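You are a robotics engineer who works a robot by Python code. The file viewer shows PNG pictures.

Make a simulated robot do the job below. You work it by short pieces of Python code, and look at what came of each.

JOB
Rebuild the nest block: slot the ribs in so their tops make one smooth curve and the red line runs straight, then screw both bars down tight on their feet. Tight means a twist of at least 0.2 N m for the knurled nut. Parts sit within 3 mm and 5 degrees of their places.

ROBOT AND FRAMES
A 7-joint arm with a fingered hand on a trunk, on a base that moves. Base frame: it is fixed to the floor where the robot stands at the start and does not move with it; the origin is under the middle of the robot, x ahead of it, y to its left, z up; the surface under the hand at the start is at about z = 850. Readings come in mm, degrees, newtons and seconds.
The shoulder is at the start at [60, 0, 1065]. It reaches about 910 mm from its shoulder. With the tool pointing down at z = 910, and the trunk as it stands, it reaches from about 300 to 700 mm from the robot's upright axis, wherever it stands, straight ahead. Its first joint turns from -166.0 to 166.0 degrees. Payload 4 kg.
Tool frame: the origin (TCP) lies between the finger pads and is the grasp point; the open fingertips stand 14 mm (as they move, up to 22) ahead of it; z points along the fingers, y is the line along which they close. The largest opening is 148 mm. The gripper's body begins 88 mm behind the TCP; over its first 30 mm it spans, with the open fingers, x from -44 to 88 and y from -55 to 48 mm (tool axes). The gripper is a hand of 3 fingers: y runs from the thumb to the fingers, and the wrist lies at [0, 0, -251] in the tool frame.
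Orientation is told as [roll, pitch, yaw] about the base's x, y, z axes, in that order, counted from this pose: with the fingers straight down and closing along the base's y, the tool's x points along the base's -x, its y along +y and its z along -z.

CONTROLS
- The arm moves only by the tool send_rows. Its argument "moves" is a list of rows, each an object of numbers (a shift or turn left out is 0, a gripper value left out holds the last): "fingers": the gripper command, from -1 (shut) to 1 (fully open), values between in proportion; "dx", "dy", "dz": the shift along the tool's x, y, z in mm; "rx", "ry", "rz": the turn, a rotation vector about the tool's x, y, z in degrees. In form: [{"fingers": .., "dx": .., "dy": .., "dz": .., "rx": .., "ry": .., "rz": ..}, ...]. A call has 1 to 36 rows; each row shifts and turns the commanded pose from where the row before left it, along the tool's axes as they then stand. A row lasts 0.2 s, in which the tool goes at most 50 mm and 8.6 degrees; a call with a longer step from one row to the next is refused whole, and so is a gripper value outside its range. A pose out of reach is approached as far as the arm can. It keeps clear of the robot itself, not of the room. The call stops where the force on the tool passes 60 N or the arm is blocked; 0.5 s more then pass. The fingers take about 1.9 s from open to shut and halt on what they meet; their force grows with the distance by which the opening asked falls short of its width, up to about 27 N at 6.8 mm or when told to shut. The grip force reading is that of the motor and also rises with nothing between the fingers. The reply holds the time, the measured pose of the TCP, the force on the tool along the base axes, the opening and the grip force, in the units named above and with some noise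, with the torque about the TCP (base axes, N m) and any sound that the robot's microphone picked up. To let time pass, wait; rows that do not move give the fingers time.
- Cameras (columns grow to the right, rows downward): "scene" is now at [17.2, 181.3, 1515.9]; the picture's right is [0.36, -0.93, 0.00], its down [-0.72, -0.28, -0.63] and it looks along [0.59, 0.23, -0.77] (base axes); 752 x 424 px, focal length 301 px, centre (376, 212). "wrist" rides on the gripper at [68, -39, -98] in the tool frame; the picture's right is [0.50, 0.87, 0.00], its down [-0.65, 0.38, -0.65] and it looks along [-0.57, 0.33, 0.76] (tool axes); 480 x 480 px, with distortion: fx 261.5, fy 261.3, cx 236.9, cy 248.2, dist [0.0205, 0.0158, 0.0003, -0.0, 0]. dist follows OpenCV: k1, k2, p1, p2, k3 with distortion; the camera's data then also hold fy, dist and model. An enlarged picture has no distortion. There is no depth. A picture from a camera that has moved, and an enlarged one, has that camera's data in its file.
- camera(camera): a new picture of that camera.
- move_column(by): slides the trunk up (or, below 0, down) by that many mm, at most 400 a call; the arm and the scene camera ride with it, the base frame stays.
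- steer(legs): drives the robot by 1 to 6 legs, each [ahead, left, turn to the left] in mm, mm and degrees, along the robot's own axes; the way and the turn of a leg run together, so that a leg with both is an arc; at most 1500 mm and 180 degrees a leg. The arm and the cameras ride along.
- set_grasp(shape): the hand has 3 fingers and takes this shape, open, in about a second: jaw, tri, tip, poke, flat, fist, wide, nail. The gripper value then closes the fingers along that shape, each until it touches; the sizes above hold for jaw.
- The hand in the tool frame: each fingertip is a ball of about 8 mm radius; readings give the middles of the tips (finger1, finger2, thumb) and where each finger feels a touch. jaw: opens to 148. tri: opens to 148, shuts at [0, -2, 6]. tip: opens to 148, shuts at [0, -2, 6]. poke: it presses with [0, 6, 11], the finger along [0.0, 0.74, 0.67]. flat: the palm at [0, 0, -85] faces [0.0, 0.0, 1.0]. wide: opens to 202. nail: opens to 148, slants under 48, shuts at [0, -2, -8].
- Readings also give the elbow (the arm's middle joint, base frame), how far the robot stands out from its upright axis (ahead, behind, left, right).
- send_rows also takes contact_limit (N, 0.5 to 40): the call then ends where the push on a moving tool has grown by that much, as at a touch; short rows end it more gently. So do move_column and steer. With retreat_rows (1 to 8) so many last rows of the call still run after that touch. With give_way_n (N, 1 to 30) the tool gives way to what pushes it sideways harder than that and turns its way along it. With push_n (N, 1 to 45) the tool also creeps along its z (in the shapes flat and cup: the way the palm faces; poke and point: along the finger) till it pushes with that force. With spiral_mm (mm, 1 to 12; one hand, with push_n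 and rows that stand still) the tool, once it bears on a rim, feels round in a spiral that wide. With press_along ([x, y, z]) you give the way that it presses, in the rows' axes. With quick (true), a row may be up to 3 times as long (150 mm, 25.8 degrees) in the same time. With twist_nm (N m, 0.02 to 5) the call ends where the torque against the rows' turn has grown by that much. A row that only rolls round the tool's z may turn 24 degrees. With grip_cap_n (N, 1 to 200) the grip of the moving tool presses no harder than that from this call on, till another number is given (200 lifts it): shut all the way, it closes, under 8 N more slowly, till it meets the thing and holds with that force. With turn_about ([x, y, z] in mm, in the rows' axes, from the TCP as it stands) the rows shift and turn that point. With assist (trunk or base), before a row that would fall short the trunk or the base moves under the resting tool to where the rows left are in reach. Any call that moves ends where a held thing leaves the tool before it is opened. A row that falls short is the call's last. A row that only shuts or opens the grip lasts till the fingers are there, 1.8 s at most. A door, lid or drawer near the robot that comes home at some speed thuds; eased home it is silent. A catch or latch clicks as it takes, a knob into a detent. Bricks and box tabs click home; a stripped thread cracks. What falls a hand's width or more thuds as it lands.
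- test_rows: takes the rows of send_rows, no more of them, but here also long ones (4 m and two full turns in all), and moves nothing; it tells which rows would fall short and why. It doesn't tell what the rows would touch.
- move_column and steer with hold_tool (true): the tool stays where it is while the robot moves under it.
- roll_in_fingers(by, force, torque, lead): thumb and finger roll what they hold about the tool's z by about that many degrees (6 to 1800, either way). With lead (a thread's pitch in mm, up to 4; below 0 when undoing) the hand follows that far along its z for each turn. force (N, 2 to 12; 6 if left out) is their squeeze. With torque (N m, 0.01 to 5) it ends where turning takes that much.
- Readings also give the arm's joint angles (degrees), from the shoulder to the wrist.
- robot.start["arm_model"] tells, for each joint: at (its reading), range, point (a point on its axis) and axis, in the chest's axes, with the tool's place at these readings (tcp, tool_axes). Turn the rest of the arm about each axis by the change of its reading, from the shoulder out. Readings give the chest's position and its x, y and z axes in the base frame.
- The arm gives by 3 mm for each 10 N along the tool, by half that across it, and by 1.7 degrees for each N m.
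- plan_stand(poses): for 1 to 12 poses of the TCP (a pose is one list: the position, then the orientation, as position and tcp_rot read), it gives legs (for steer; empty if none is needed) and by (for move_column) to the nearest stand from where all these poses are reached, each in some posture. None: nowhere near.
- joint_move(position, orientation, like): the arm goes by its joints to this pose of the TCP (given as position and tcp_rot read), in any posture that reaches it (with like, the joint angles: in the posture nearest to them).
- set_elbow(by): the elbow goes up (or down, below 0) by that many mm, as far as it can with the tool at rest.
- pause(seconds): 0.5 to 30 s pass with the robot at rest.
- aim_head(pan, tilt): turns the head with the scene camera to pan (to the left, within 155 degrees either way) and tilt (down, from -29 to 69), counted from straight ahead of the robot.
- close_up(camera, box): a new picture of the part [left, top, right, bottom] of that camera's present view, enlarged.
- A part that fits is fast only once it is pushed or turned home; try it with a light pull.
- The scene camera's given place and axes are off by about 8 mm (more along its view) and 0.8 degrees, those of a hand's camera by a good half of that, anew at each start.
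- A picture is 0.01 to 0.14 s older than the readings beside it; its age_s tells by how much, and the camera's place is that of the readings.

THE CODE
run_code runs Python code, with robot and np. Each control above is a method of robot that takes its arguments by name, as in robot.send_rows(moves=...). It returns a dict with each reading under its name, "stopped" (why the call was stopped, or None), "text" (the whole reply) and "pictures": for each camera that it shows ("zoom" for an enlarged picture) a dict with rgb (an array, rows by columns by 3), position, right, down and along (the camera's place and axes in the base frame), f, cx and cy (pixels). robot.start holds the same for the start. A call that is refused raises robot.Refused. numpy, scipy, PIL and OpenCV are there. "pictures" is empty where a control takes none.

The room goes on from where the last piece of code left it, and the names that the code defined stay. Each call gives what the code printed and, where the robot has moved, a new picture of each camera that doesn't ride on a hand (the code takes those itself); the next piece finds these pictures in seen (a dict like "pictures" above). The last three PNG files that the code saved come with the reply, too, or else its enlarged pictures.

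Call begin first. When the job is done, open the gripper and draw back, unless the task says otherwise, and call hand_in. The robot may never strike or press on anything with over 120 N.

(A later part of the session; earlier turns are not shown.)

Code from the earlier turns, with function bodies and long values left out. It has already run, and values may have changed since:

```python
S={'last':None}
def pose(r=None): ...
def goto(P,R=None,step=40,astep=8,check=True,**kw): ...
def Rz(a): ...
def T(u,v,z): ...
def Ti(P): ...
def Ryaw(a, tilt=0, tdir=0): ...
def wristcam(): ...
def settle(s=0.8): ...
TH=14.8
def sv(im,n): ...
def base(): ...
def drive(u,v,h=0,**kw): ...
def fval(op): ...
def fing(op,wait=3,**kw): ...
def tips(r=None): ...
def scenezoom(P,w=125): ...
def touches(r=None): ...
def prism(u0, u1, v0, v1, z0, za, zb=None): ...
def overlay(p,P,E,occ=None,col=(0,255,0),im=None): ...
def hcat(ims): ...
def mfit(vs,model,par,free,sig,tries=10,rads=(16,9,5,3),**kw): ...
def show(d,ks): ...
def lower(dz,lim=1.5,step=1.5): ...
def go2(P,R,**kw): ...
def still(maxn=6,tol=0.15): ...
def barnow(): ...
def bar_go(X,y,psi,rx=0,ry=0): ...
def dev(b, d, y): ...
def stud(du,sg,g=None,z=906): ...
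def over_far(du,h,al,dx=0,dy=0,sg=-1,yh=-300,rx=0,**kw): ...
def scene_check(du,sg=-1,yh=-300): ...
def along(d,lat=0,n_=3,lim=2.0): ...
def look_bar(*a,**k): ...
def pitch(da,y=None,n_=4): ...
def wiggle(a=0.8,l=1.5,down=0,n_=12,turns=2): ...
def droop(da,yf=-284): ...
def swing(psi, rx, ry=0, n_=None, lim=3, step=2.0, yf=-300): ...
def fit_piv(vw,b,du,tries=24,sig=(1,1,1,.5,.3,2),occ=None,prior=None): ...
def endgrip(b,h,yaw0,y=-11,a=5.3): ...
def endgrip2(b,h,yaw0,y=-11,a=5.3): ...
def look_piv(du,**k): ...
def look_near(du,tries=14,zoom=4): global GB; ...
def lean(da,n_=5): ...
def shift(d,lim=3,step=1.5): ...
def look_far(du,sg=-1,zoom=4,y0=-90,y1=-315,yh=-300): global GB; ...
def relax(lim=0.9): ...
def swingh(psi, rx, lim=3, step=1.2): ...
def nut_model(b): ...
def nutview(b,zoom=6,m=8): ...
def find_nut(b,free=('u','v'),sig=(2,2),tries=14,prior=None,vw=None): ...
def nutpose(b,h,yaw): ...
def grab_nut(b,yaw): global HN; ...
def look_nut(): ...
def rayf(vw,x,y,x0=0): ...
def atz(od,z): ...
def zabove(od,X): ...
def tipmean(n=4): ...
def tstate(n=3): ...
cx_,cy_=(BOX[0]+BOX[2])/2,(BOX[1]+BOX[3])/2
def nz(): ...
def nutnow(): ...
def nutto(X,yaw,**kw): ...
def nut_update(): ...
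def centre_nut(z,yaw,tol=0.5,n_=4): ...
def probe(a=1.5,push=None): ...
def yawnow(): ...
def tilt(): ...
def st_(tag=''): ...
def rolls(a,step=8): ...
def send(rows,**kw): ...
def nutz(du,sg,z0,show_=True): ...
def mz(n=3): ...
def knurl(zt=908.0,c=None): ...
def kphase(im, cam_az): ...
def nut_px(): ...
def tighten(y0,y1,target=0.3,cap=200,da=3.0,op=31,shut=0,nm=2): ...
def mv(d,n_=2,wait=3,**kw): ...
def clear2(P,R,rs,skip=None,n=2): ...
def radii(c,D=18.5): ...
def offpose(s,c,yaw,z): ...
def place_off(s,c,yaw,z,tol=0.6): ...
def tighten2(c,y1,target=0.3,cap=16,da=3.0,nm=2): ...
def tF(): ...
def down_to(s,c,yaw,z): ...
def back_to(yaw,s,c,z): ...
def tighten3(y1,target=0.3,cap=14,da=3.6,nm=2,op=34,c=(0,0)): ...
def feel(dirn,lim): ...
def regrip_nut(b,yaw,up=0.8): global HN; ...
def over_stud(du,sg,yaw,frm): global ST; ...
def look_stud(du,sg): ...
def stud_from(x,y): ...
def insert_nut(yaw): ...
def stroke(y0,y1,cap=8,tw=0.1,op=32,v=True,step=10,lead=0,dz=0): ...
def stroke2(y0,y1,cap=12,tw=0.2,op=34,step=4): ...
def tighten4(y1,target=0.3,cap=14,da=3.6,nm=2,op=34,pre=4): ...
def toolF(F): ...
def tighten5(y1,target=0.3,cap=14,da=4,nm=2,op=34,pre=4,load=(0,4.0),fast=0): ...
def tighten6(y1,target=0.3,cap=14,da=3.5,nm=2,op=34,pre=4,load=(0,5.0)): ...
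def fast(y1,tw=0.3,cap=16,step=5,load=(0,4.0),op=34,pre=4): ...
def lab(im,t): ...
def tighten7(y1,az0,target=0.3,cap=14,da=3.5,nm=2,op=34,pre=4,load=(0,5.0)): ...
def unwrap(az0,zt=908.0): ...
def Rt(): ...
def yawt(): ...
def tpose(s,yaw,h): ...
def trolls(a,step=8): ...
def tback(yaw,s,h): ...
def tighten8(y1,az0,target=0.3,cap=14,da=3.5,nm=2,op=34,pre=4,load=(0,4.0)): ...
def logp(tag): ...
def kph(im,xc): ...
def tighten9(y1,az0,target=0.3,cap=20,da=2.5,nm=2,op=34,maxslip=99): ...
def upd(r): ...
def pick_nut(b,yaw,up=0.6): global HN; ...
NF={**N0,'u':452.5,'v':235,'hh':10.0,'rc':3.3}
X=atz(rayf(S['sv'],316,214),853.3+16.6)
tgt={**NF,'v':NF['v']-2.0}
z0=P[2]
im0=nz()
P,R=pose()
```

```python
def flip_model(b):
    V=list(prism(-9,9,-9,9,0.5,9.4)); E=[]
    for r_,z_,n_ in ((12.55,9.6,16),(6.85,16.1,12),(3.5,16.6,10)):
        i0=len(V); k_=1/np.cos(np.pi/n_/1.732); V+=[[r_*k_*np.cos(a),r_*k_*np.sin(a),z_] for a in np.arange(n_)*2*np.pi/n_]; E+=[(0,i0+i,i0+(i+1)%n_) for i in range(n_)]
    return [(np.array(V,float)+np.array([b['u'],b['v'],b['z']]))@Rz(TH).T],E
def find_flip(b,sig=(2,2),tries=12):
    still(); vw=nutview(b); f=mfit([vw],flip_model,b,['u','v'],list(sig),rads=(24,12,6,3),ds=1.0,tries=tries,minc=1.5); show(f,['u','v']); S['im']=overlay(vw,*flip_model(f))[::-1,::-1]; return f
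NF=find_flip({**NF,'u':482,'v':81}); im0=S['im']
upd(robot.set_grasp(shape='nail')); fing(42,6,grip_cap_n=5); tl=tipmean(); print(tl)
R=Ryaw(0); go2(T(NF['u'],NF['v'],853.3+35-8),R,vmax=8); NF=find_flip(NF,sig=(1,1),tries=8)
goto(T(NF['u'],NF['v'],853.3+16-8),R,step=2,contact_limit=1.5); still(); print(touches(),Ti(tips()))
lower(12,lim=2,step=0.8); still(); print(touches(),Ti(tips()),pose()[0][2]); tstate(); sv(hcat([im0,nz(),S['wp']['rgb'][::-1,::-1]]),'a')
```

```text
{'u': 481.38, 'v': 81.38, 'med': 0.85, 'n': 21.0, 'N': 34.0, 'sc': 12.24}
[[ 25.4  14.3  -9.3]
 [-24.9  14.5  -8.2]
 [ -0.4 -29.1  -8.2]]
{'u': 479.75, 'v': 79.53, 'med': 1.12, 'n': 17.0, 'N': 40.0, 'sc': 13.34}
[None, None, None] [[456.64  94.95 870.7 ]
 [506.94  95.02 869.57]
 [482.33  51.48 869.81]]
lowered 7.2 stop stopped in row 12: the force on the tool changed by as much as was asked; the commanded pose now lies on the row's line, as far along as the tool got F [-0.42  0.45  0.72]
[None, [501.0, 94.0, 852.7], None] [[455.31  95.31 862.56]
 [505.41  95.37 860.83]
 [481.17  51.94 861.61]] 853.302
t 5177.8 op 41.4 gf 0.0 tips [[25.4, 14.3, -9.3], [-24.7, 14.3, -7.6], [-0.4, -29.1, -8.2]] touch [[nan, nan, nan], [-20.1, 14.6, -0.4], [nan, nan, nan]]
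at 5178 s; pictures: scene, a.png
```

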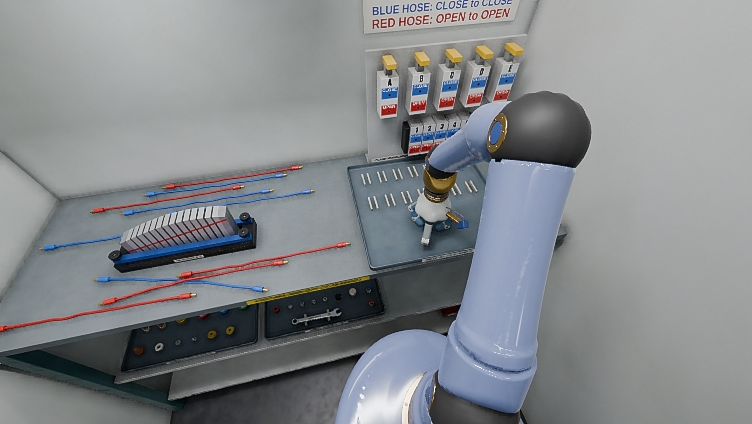

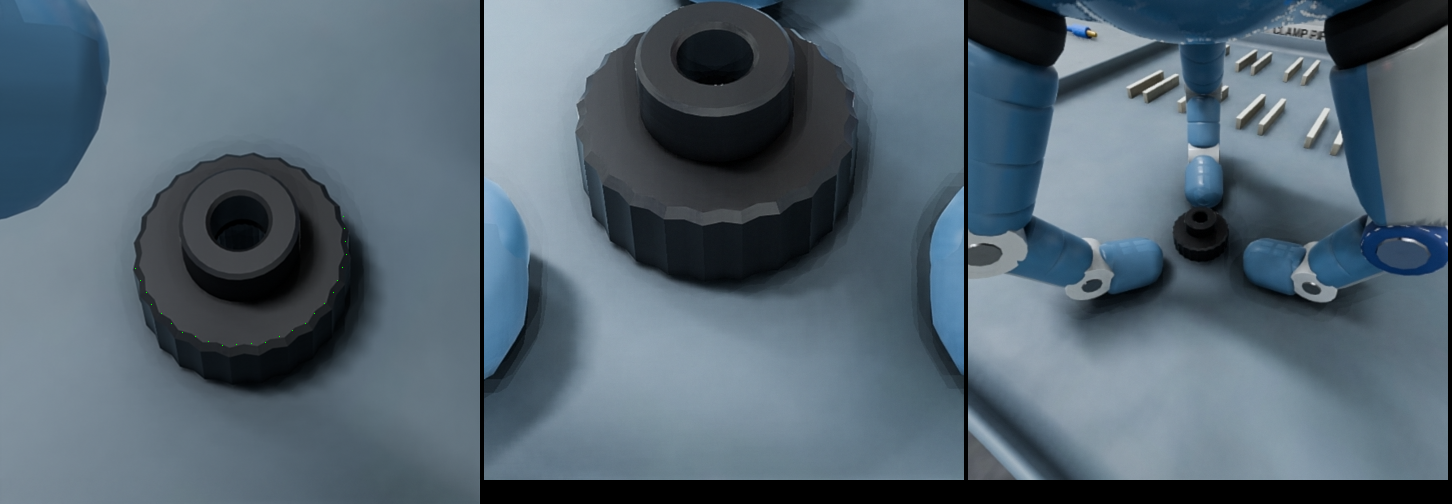

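```python
NB2=[float(cx_-70),float(cy_-50),float(cx_+70),float(cy_+90)]
def nz2(): return robot.close_up(camera='wrist',box=NB2)['pictures']['zoom']['rgb'][::-1,::-1]
mv((0,0,1.0),1); fing(46,3); NF=find_flip(NF,sig=(1,1),tries=10); P,R=pose(); print(R.T@(T(NF['u'],NF['v'],NF['z'])-P))
Pt=T(NF['u'],NF['v'],P[2])-R@np.array([0.6,10.3-1.0,0]); goto(Pt,Ryaw(0),step=2,contact_limit=2); NF=find_flip(NF,sig=(1,1),tries=10); P,R=pose(); print(R.T@(T(NF['u'],NF['v'],NF['z'])-P),touches()); im0=nz2()
lower(4,lim=1.5,step=0.8); print(touches())
for op in (36,30,26,23):
    fing(op,4,grip_cap_n=5); tstate(2)
sv(hcat([im0,nz2(),wristcam()['rgb'][::-1,::-1]]),'a')
```

```text
(0, 0, 1.0) yaw -0.0 P [481.1  81.9 856. ] F [-0.5  0.2 -0. ] Mz 0.01 op 41.7 gf 0.0 
    [-0.06 -0.19] [-25.3, 14.5, -8.1] [None, None, None]
{'u': 480.5, 'v': 81.81, 'med': 1.18, 'n': 16.0, 'N': 38.0, 'sc': 12.3}
[ 0.64 -0.05  2.71]
{'u': 480.19, 'v': 80.12, 'med': 1.11, 'n': 17.0, 'N': 38.0, 'sc': 11.91}
[0.86 9.43 2.36] [[457.1, 81.6, 854.6], None, None]
lowered 1.4 stop stopped in row 3: the force on the tool changed by as much as was asked; the commanded pose now lies on the row's line, as far along as the tool got F [0.17 0.14 0.67]
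[[458.8, 82.1, 854.0], None, None]
t 5186.7 op 35.8 gf 0.0 tips [[21.8, 13.8, -7.7], [-22.1, 13.3, -7.5], [0.6, -26.3, -8.4]] touch [[nan, nan, nan], [nan, nan, nan], [0.0, -26.0, -0.2]]
t 5189.4 op 30.7 gf 0.1 tips [[19.6, 11.9, -7.6], [-19.6, 12.2, -7.5], [0.2, -23.3, -7.7]] touch [[12.4, 11.0, -8.2], [nan, nan, nan], [-0.5, -23.0, -0.4]]
t 5191.8 op 26.4 gf 0.1 tips [[19.4, 11.3, -8.2], [-18.4, 10.9, -8.4], [-0.2, -21.1, -7.1]] touch [[13.6, 9.7, -6.3], [-12.8, 9.8, -6.6], [nan, nan, nan]]
t 5194.4 op 23.9 gf 0.1 tips [[18.4, 9.9, -7.6], [-18.5, 10.2, -7.2], [-0.2, -18.9, -8.5]] touch [[12.8, 9.6, -6.6], [-12.5, 9.4, -5.2], [nan, nan, nan]]
at 5194 s; pictures: scene, a.png
```

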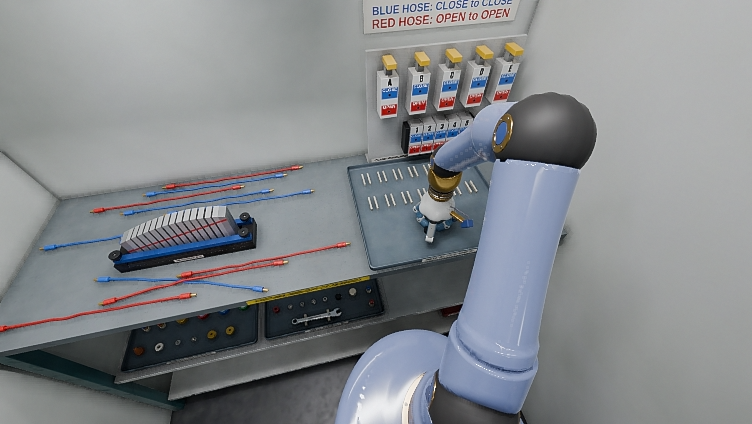

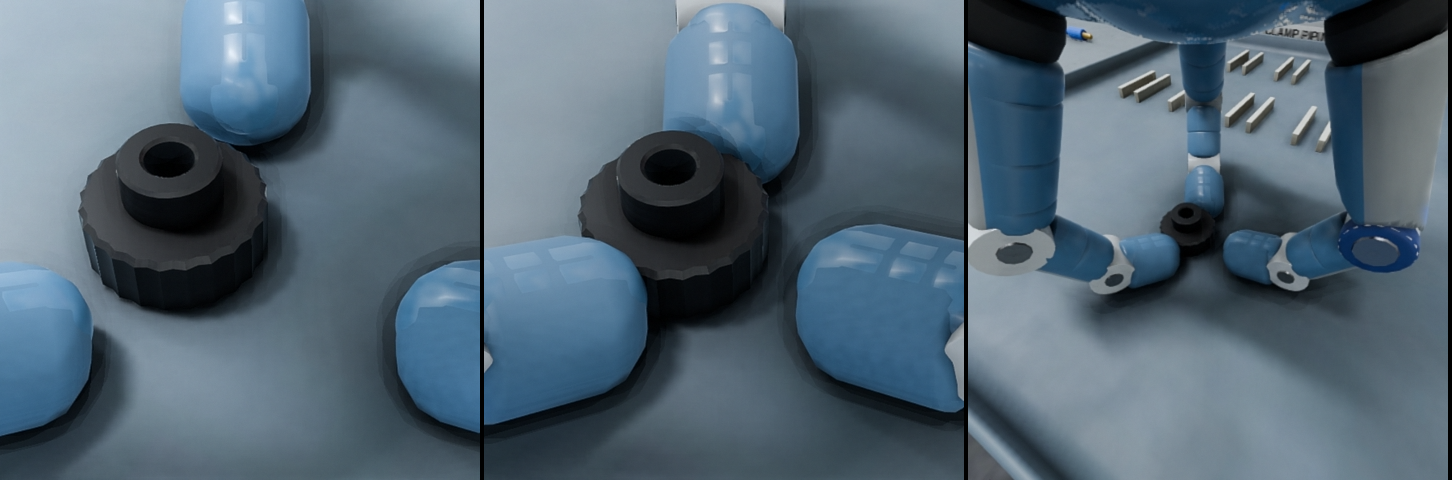

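```python
fing(18,4,grip_cap_n=5); tstate(2); im0=nz2()
mv((0,0,4),3); tstate(2); sv(hcat([im0,nz2(),wristcam()['rgb'][::-1,::-1]]),'a')
```

```text
t 5201.3 op 23.6 gf 5.3 tips [[19.2, 7.3, -8.0], [-18.6, 7.7, -7.4], [-0.5, -16.2, -10.7]] touch [[13.0, 7.9, -7.8], [-12.8, 8.2, -6.7], [nan, nan, nan]]
(0, 0, 4) yaw -0.1 P [480.9  71.8 856.6] F [-0.4  0.1 -0.4] Mz 0.01 op 23.6 gf 5.1 
    [0.04 0.2 ] [-18.6, 7.7, -7.4] [[467.9, 79.8, 864.3], [493.6, 79.3, 863.6], None]
t 5203.6 op 23.6 gf 5.2 tips [[19.2, 7.3, -8.0], [-18.6, 7.7, -7.4], [-0.5, -16.2, -10.7]] touch [[13.2, 8.4, -8.0], [-13.2, 8.0, -7.1], [nan, nan, nan]]
at 5204 s; pictures: scene, a.png
```

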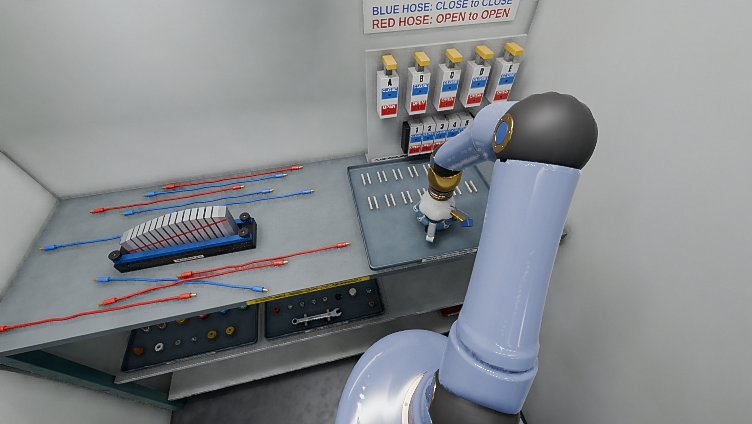

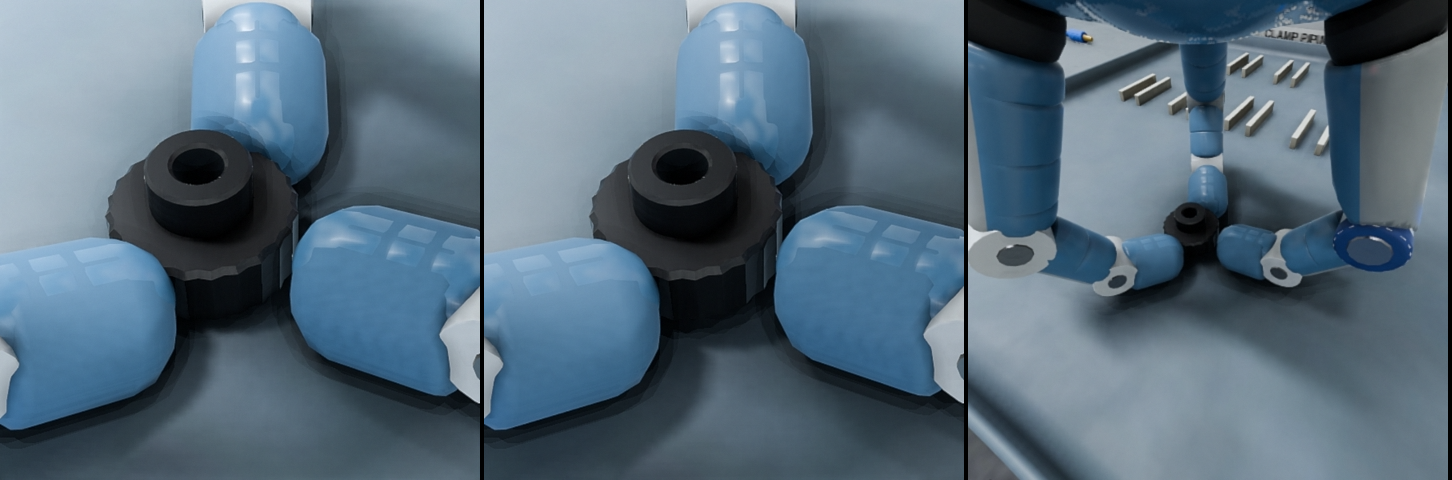

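```python
EDGE=[0.,20.6,0.3]
def edge(): P,R=pose(); return Ti(P+R@np.array(EDGE))
print(edge(),robot.test_rows(moves=[{'rx':5}]*9)['text'].split('\n')[0]); ims=[]
for k in range(3):
    r=send([{'rx':2.5}]*6+[{}],turn_about=EDGE,contact_limit=3); still(); print(r['stopped'],edge(),touches(),S['last']['joint angles']); ims.append(nz2())
    if r['stopped']: break
z=scenezoom(T(481,85,865),w=100); sv(z['rgb'],'b'); sv(hcat(ims),'a')
```

```text
[482.29  92.59 856.24] every row is in reach
None [481.07  91.32 859.89] [[468.0, 81.1, 870.7], [494.2, 80.6, 869.9], None] [11.0, 30.2, 6.1, 112.5, -29.0, 38.8, -74.7]
None [481.32  90.62 857.87] [[467.8, 83.8, 871.4], [494.2, 82.6, 870.0], None] [-4.9, 32.5, -2.9, 113.3, -43.6, 43.6, -54.9]
None [481.71  91.38 858.95] [[467.9, 89.0, 873.4], [494.8, 87.7, 872.5], None] [-16.8, 37.7, -8.4, 112.8, -53.6, 51.6, -39.8]
at 5211 s; pictures: scene, b.png, a.png
```

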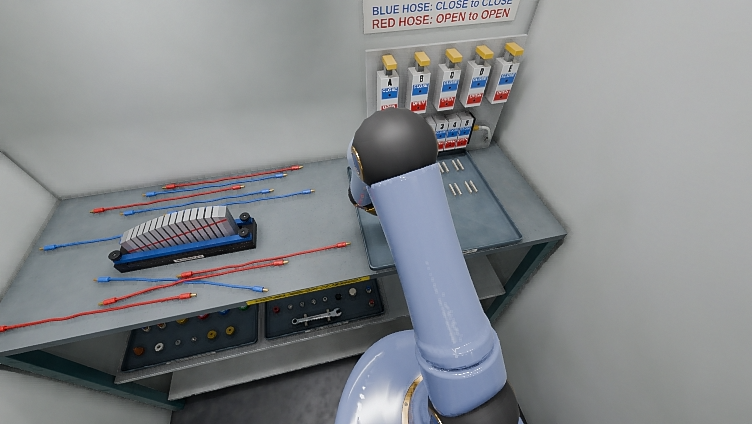

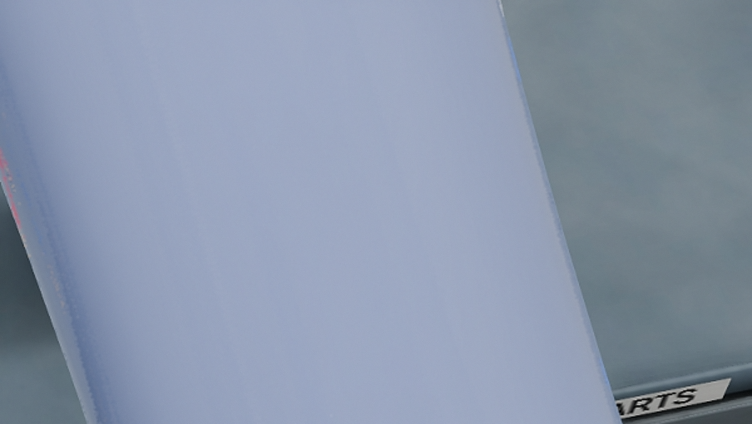

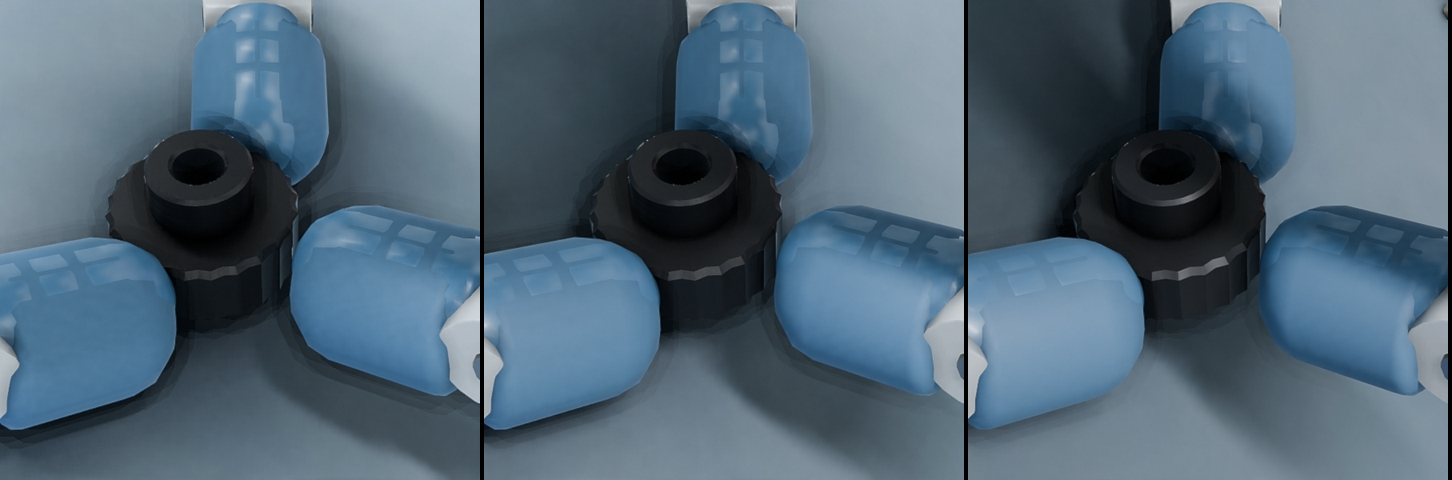

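```python
r=send([{'rx':2.0}]*4+[{}],turn_about=EDGE,contact_limit=3); still(); print(r['stopped'],edge()); im0=nz2()
lower(9,lim=1.2,step=0.8); still(); print(edge(),touches()); tstate(2); sv(hcat([im0,nz2(),S['wp']['rgb'][::-1,::-1]]),'a')
```

```text
None [481.48  91.64 857.42]
lowered 5.7 stop stopped in row 9: the force on the tool changed by as much as was asked; the commanded pose now lies on the row's line, as far along as the tool got F [-0.    0.37  0.39]
[481.52  91.63 853.51] [[468.6, 90.9, 868.3], [494.4, 89.7, 868.8], None]
t 5217.8 op 23.0 gf 5.3 tips [[18.6, 8.4, -8.0], [-18.6, 7.7, -7.4], [-0.5, -16.2, -10.7]] touch [[13.0, 8.0, -7.2], [-13.0, 7.1, -7.0], [nan, nan, nan]]
at 5218 s; pictures: scene, a.png
```

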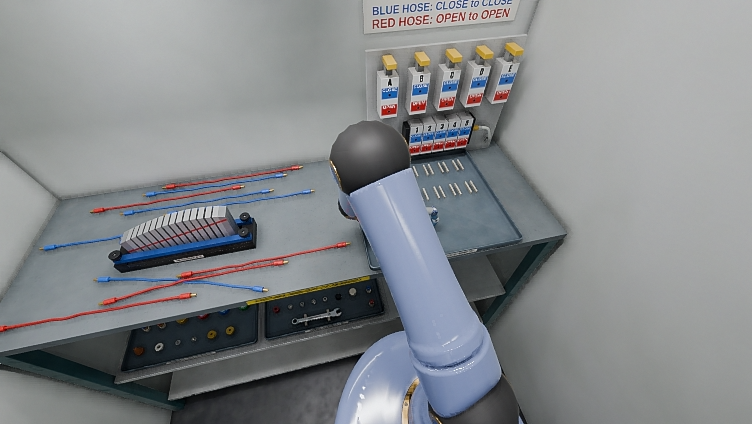

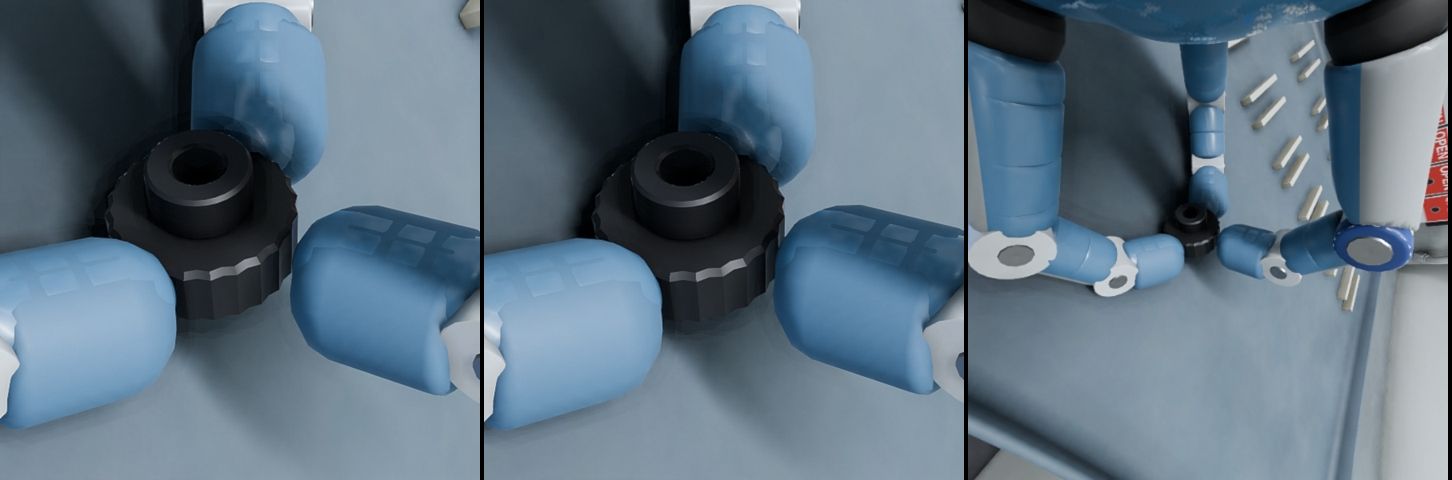

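```python
ims=[]
for k in range(3):
    mv((0,2.5,-0.5 if k==0 else -0.2),3); ims.append(nz2())
sv(hcat(ims),'a')
```

```text
(0, 2.5, -0.5) yaw 0.3 P [480.9  81.5 867.7] F [ 0.  -0.2  1. ] Mz 0.05 op 22.9 gf 5.2 
    [  0.22 -45.72] [-18.6, 7.7, -7.4] [[467.3, 92.7, 865.9], [493.0, 91.1, 866.5], None]
(0, 2.5, -0.2) yaw 0.3 P [481.2  82.7 867.5] F [ 0.1 -0.5  0.7] Mz -0.02 op 22.9 gf 5.0 
    [  0.28 -45.78] [-18.6, 7.7, -7.4] [[468.3, 94.3, 866.0], [493.3, 92.6, 865.9], None]
(0, 2.5, -0.2) yaw 0.3 P [481.2  85.7 868. ] F [ 0.2 -0.6  1.4] Mz 0.03 op 22.9 gf 4.6 
    [  0.26 -45.78] [-18.6, 7.7, -7.4] [[468.1, 96.8, 866.3], [494.0, 95.3, 866.9], None]
at 5222 s; pictures: scene, a.png
```

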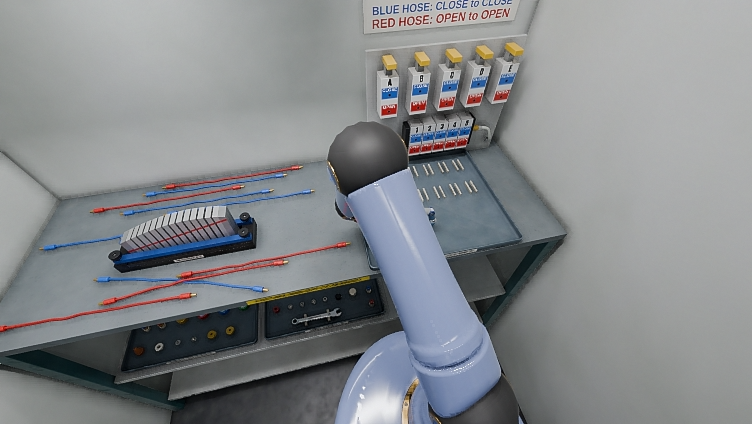

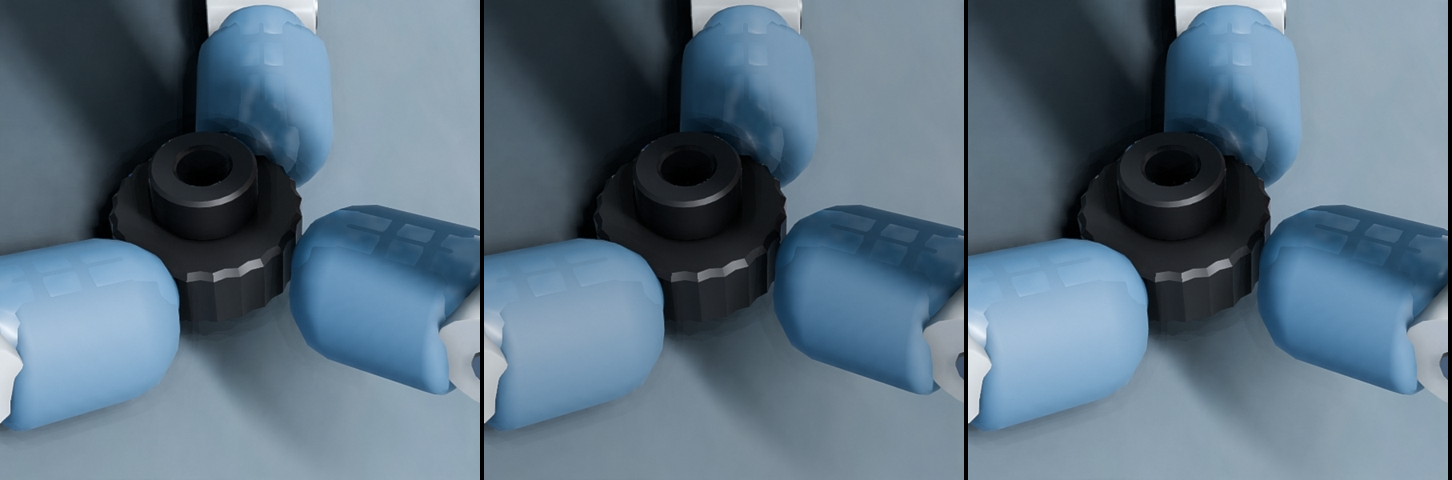

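```python
def theta(): P,R=pose(); return np.degrees(np.arccos(-R[2,2]))
mv((0,0,7),4); print(edge(),theta(),robot.test_rows(moves=[{'rx':5}]*4)['text'].split('\n')[0])
r=send([{'rx':2.0}]*10+[{}],turn_about=EDGE,contact_limit=2); still(); print(r['stopped'],edge(),theta(),touches(),S['last']['joint angles'],Ti(S['last']['elbow'])); im0=nz2()
P,R=pose(); print('wrist',Ti(P-251*R[:,2]))
lower(9,lim=1.0,step=0.8); still(); print(edge(),touches()); tstate(2); sv(hcat([im0,nz2(),S['wp']['rgb'][::-1,::-1]]),'a')
```

```text
(0, 0, 7) yaw 0.4 P [481.   86.5 875.8] F [-0.2 -0.3  0.1] Mz 0.0 op 22.9 gf 5.4 
    [  0.32 -45.82] [-18.6, 7.7, -7.4] [[467.9, 97.1, 875.2], [494.2, 95.7, 874.3], None]
[480.95  98.64 859.16] 53.10701703780668 every row is in reach
None [482.04  99.49 857.37] 72.62500120418754 [[469.3, 103.9, 871.1], [495.6, 102.0, 872.2], None] [-31.3, 54.3, -13.9, 105.4, -59.3, 71.8, -25.0] [ 320.66  330.87 1234.9 ]
wrist [481.3  333.17 952.08]
lowered -1.4 stop stopped in row 3: the force on the tool changed by as much as was asked; the commanded pose now lies on the row's line, as far along as the tool got F [ 0.21 -0.21  1.71]
[480.73  97.78 857.11] [[467.4, 102.2, 871.3], [494.0, 100.8, 871.5], None]
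t 5229.4 op 22.9 gf 5.2 tips [[18.6, 8.4, -8.0], [-18.6, 7.7, -7.4], [-0.5, -16.2, -10.7]] touch [[13.4, 7.9, -8.0], [-12.6, 6.8, -7.2], [nan, nan, nan]]
at 5229 s; pictures: scene, a.png
```

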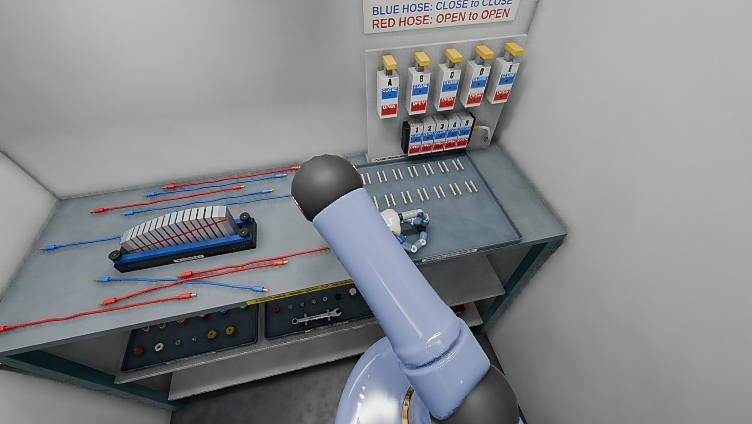

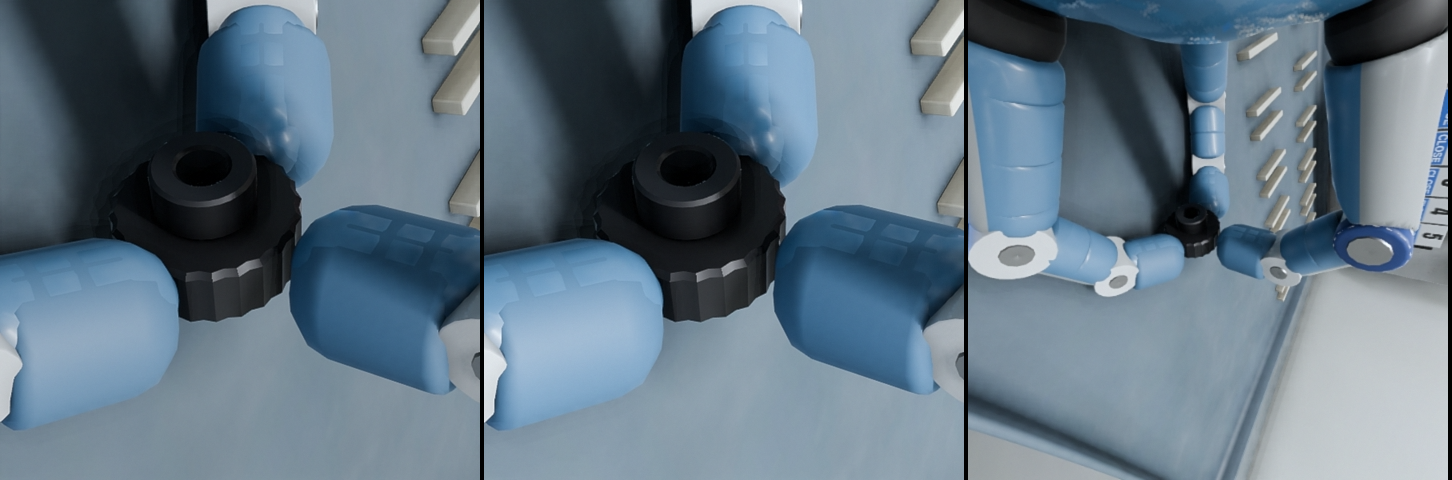

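```python
mv((0,0,1.2),1); print(edge())
r=send([{'fingers':fval(34)}]+[{}]*6); print(Ti(r['mean force'])); im0=nz2(); settle(1.5); still(); print(touches())
z=scenezoom(T(481,105,865),w=100); sv(z['rgb'],'b'); sv(hcat([im0,nz2(),S['wp']['rgb'][::-1,::-1]]),'a')
```

```text
(0, 0, 1.2) yaw 0.2 P [480.9  93.3 878.4] F [ 0.1  0.1 -0.3] Mz 0.01 op 22.9 gf 5.4 
    [  0.15 -54.69] [-18.6, 7.7, -7.4] [[468.0, 103.4, 873.7], [494.6, 102.1, 874.4], None]
[480.94  99.18 858.64]
[ 0.16 -0.45  2.81]
[[440.6, 113.4, 853.4], [518.7, 113.6, 853.9], None]
at 5235 s; pictures: scene, b.png, a.png
```

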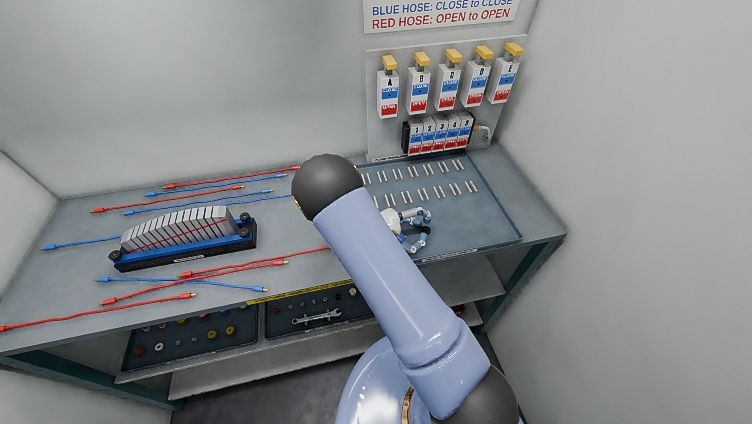

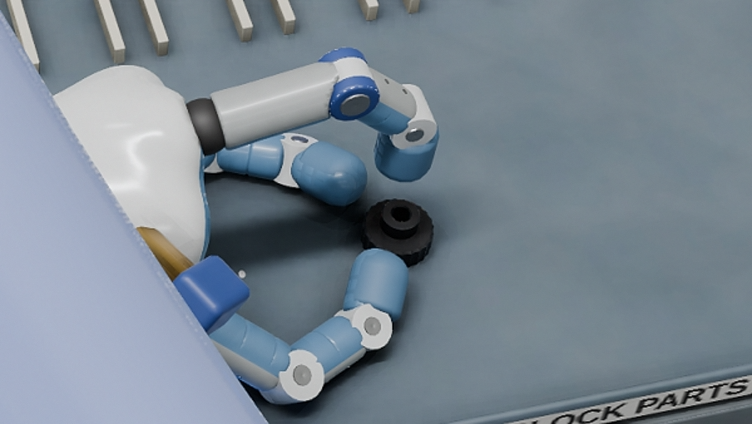

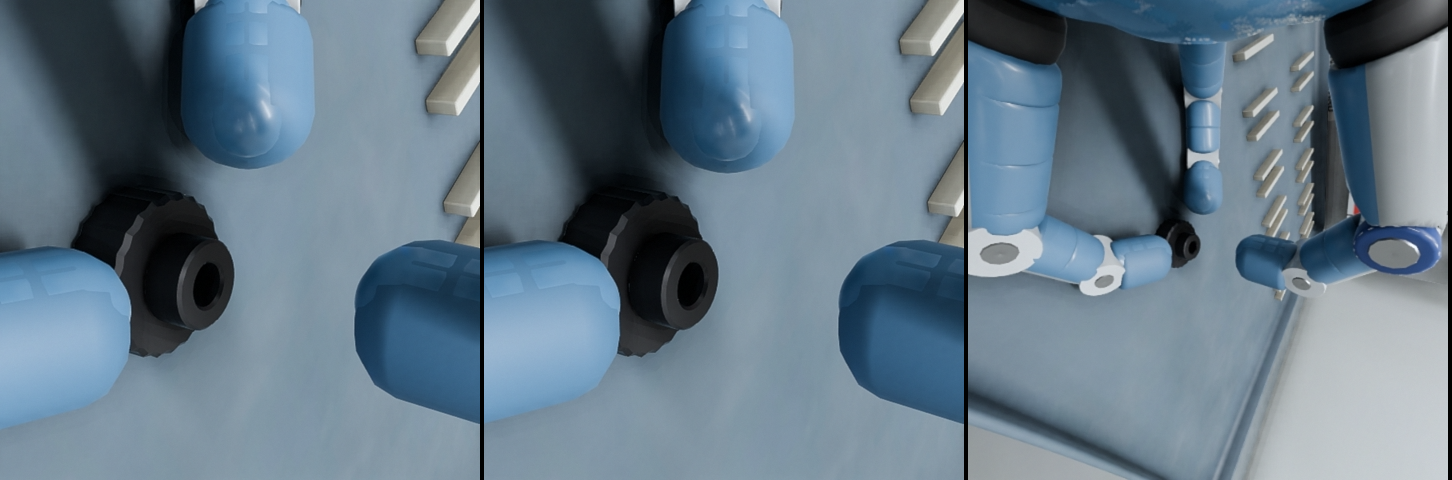

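```python
mv((0,0,6),3); P,R=pose(); go2(P+[0,0,25],R,vmax=6); fing(46,3)
go2(T(480,80,890),Ryaw(0),vmax=8,amax=5); NF=find_flip({**NF,'u':479,'v':88},sig=(3,3),tries=16); im0=S['im']
def pinch_flipped(NF):
    R=Ryaw(0); go2(T(NF['u'],NF['v'],866)-R@np.array([0.6,9.3,0]),R,vmax=6); NF=find_flip(NF,sig=(1,1),tries=10)
    goto(T(NF['u'],NF['v'],857)-R@np.array([0.6,9.3,0]),R,step=2,contact_limit=2); NF=find_flip(NF,sig=(1,1),tries=10); P,R=pose(); e=R.T@(T(NF['u'],NF['v'],NF['z'])-P); print(e,touches())
    if abs(e[1]-9.4)>0.9 or abs(e[0]-0.6)>1.5: goto(P+R@np.array([e[0]-0.6,e[1]-9.4,0]),R,step=2,contact_limit=2); still()
    lower(6,lim=1.5,step=0.8); print(touches())
    for op in (36,30,26,23,18):
        fing(op,4,grip_cap_n=5)
    tstate(2); a=nz2(); mv((0,0,4),3); tstate(2); S['im']=hcat([a,nz2()]); return NF
NF=pinch_flipped(NF); sv(hcat([im0,S['im']]),'a')
```

```text
(0, 0, 6) yaw 0.2 P [482.   92.5 884.5] F [ 0.2  0.1 -0.1] Mz -0.01 op 34.3 gf 0.2 
    [  0.23 -54.7 ] [-20.7, 13.2, -8.4] [None, None, None]
{'u': 479.09, 'v': 85.69, 'med': 1.14, 'n': 17.0, 'N': 37.0, 'sc': 12.73}
{'u': 481.35, 'v': 86.5, 'med': 1.04, 'n': 18.0, 'N': 39.0, 'sc': 12.71}
{'u': 480.58, 'v': 85.85, 'med': 1.1, 'n': 16.0, 'N': 36.0, 'sc': 12.1}
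[0.84 8.84 3.74] [None, None, None]
lowered 2.4 stop stopped in row 5: the force on the tool changed by as much as was asked; the commanded pose now lies on the row's line, as far along as the tool got F [ 0.31 -0.28  0.48]
[None, [507.4, 86.4, 854.0], None]
t 5265.6 op 22.6 gf 4.9 tips [[18.7, 8.8, -7.9], [-17.4, 8.0, -7.1], [0.0, -16.2, -9.8]] touch [[13.2, 9.2, -6.5], [-11.6, 8.3, -8.2], [nan, nan, nan]]
(0, 0, 4) yaw -0.3 P [481.4  75.9 857.9] F [-0.   0.2 -0.1] Mz 0.05 op 22.6 gf 4.8 
    [-0.33  0.06] [-17.4, 8.0, -7.1] [[468.2, 84.9, 865.0], [493.3, 84.1, 865.4], None]
t 5267.9 op 22.6 gf 5.2 tips [[18.7, 8.8, -7.9], [-17.4, 8.0, -7.1], [0.0, -16.2, -9.8]] touch [[12.6, 9.5, -7.0], [-11.8, 7.8, -8.2], [nan, nan, nan]]
at 5268 s; pictures: scene, a.png
```

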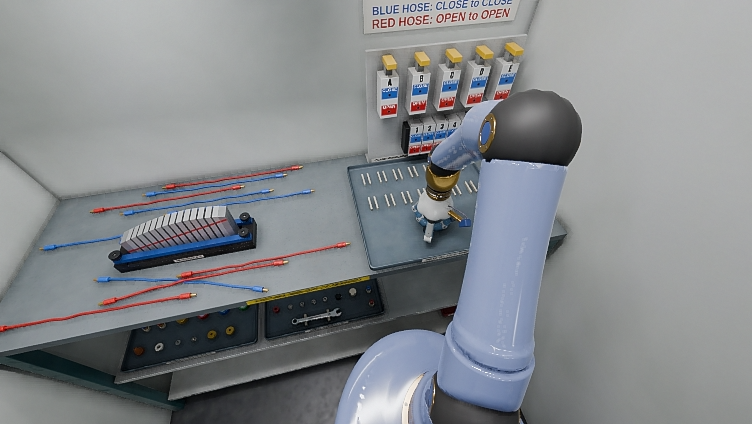

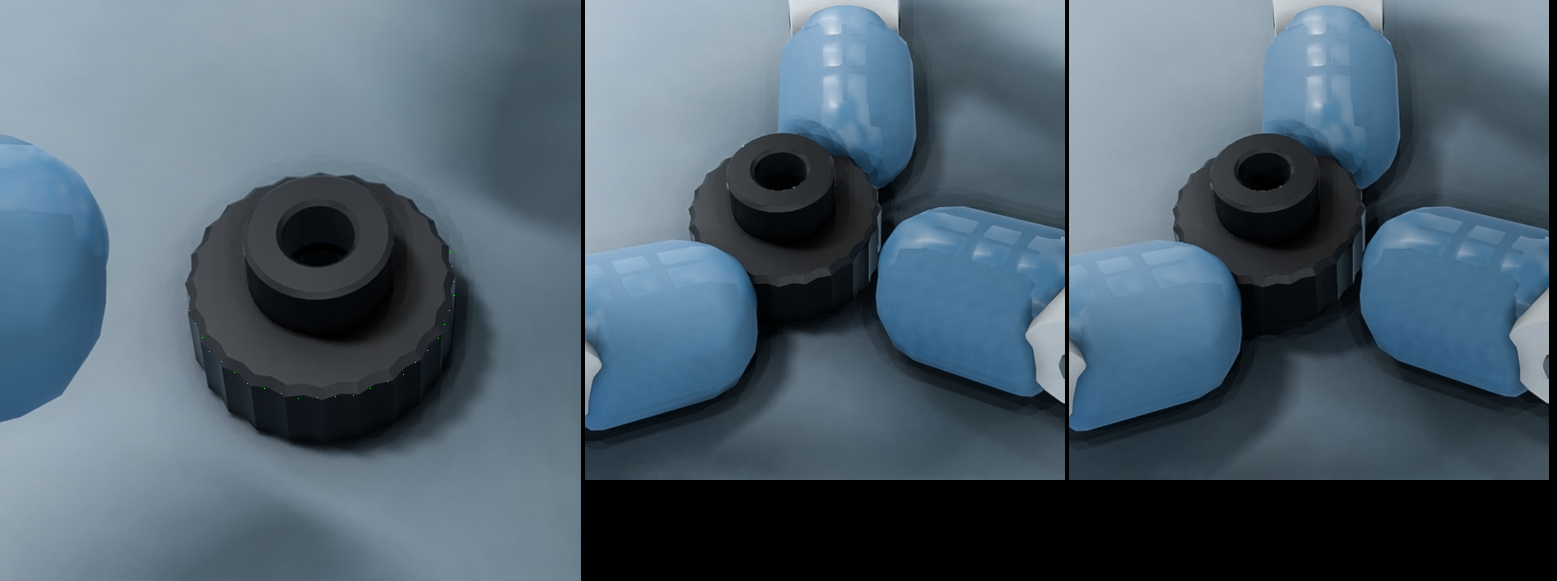

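```python
mv((0,0,3),2); r=send([{'rx':2.625}]*24+[{}],turn_about=EDGE,contact_limit=3); still(); print(r['stopped'],edge(),theta())
mv((0,-40,0),10); print(edge())
lower(12,lim=1.0,step=0.8); still(); print(edge(),touches(),theta()); ims=[nz2()]
send([{}]*5,grip_cap_n=2); tstate(2); ims.append(nz2())
mv((0,5,-0.3),5); ims.append(nz2()); sv(hcat(ims),'a')
```

```text
(0, 0, 3) yaw -0.5 P [481.4  76.3 862.1] F [-0.1  0.  -0. ] Mz -0.03 op 22.6 gf 4.7 
    [-0.21  0.19] [-17.4, 8.0, -7.1] [[468.4, 85.3, 869.2], [493.7, 83.3, 870.2], None]
None [481.38  95.28 861.84] 62.67421233204447
(0, -40, 0) yaw -0.1 P [479.   46.4 878.4] F [-0.1 -0.  -0.4] Mz 0.01 op 22.6 gf 5.0 
    [ -0.21 -50.88] [-17.4, 8.0, -7.1] [[466.2, 56.3, 873.9], [490.6, 57.2, 874.9], None]
[478.94  55.57 859.93]
lowered 6.8 stop stopped in row 10: the force on the tool changed by as much as was asked; the commanded pose now lies on the row's line, as far along as the tool got F [0.1  0.35 0.64]
[481.75  55.61 853.57] [[468.5, 55.9, 867.8], [493.5, 56.5, 869.5], None] 62.62423490615416
t 5283.4 op 23.8 gf 2.0 tips [[18.5, 7.3, -8.1], [-18.7, 8.4, -8.0], [0.6, -19.1, -8.6]] touch [[12.6, 8.4, -6.8], [-12.7, 8.0, -8.2], [nan, nan, nan]]
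(0, 5, -0.3) yaw -0.2 P [481.2  50.4 872.8] F [0.2 0.1 1.4] Mz 0.05 op 23.8 gf 2.0 
    [ -0.26 -50.91] [-18.7, 8.4, -8.0] [[468.6, 59.9, 869.0], [494.4, 61.3, 869.4], None]
at 5285 s; pictures: scene, a.png
```

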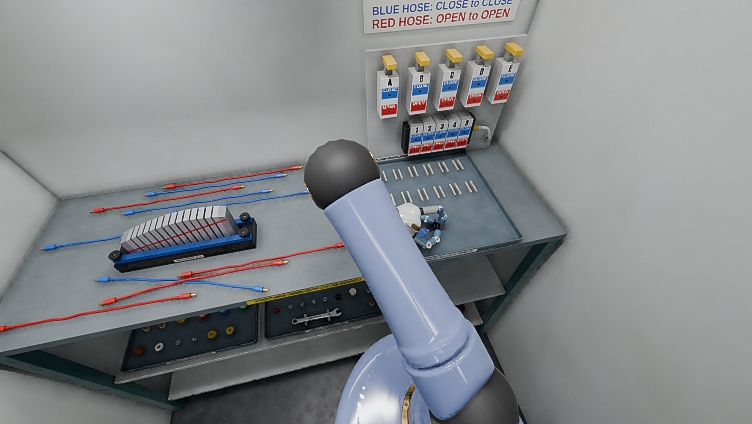

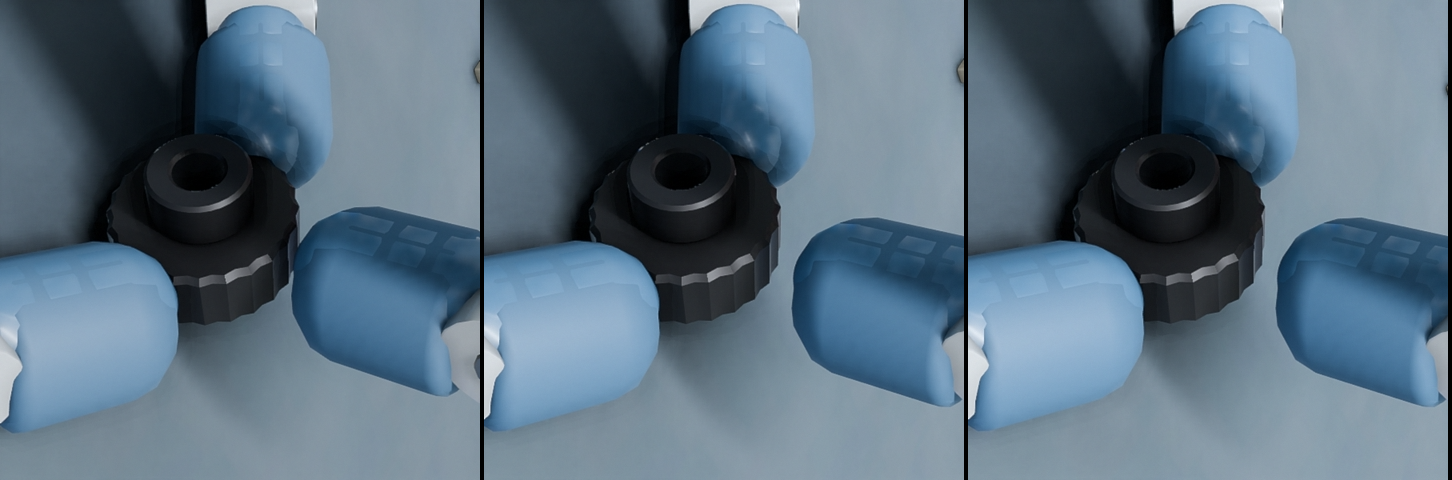

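```python
mv((0,0,0.7),1); P,R=pose(); rows=[]
for dv,dz,op in ((5,0,None),(12,0,None),(20,0,None),(22,0.3,40),(22,0.7,None),(20,3,None),(12,5,None),(5,5,None)):
    d=R.T@T(0,dv,dz); row=dict(dx=float(d[0]),dy=float(d[1]),dz=float(d[2]))
    if op: row['fingers']=fval(op)
    rows.append(row)
print(robot.test_rows(moves=rows)['text'].split('\n')[0])
r=send(rows+[{}]*3); print(r['stopped']); settle(1.0); still(); print(touches(),edge())
z=scenezoom(T(481,135,865),w=120); sv(z['rgb'],'b'); sv(S['wp']['rgb'][::-1,::-1],'a')
```

```text
(0, 0, 0.7) yaw -0.2 P [481.2  50.4 872.8] F [-0.   0.3  1.5] Mz 0.02 op 23.8 gf 1.9 
    [ -0.26 -50.91] [-18.7, 8.4, -8.0] [[469.0, 60.3, 868.5], [494.0, 61.4, 869.4], None]
every row is in reach
None
[None, None, None] [479.88 179.42 869.34]
at 5290 s; pictures: scene, b.png, a.png
```

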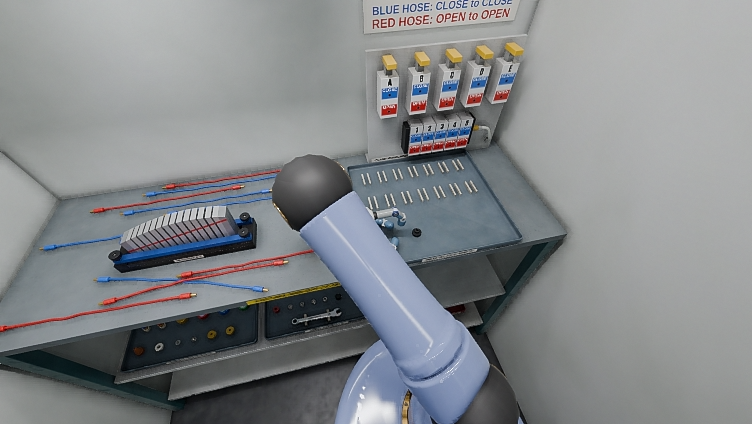

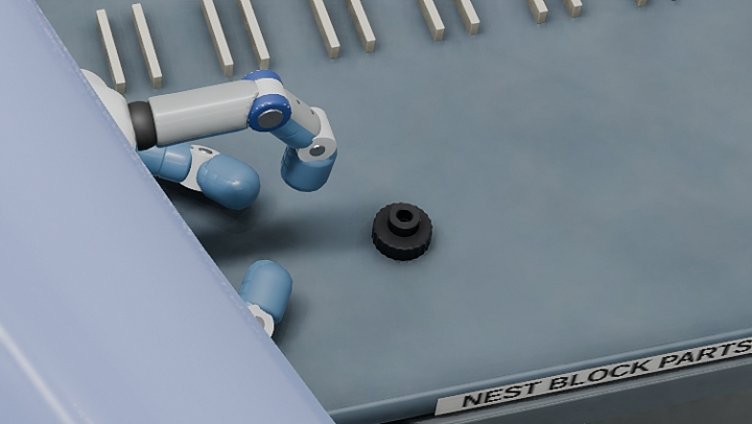

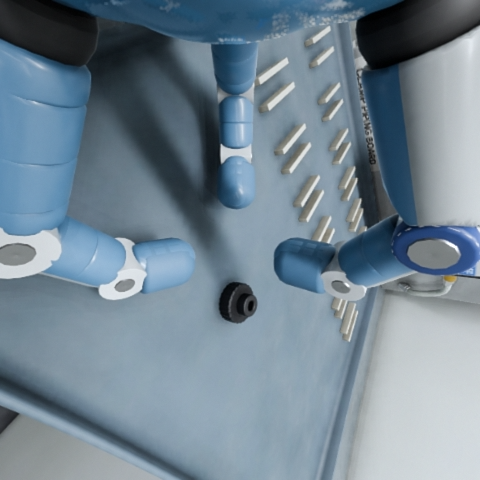

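```python
P,R=pose(); go2(P+[0,0,25],R,vmax=6); fing(46,3,grip_cap_n=5)
go2(T(480,120,895),Ryaw(0),vmax=10,amax=5); drive(0,110); print(base()); go2(T(480,118,890),Ryaw(0),vmax=15); NF=find_flip({**NF,'u':481,'v':122},sig=(5,5),tries=20); im0=S['im']; sv(hcat([im0,S['wp']['rgb'][::-1,::-1]]),'a')
```

```text
(array([  4.08, 107.84]), -1.9000000000000004)
{'u': 479.06, 'v': 112.37, 'med': 1.02, 'n': 17.0, 'N': 37.0, 'sc': 13.14}
at 5303 s; pictures: scene, a.png
```

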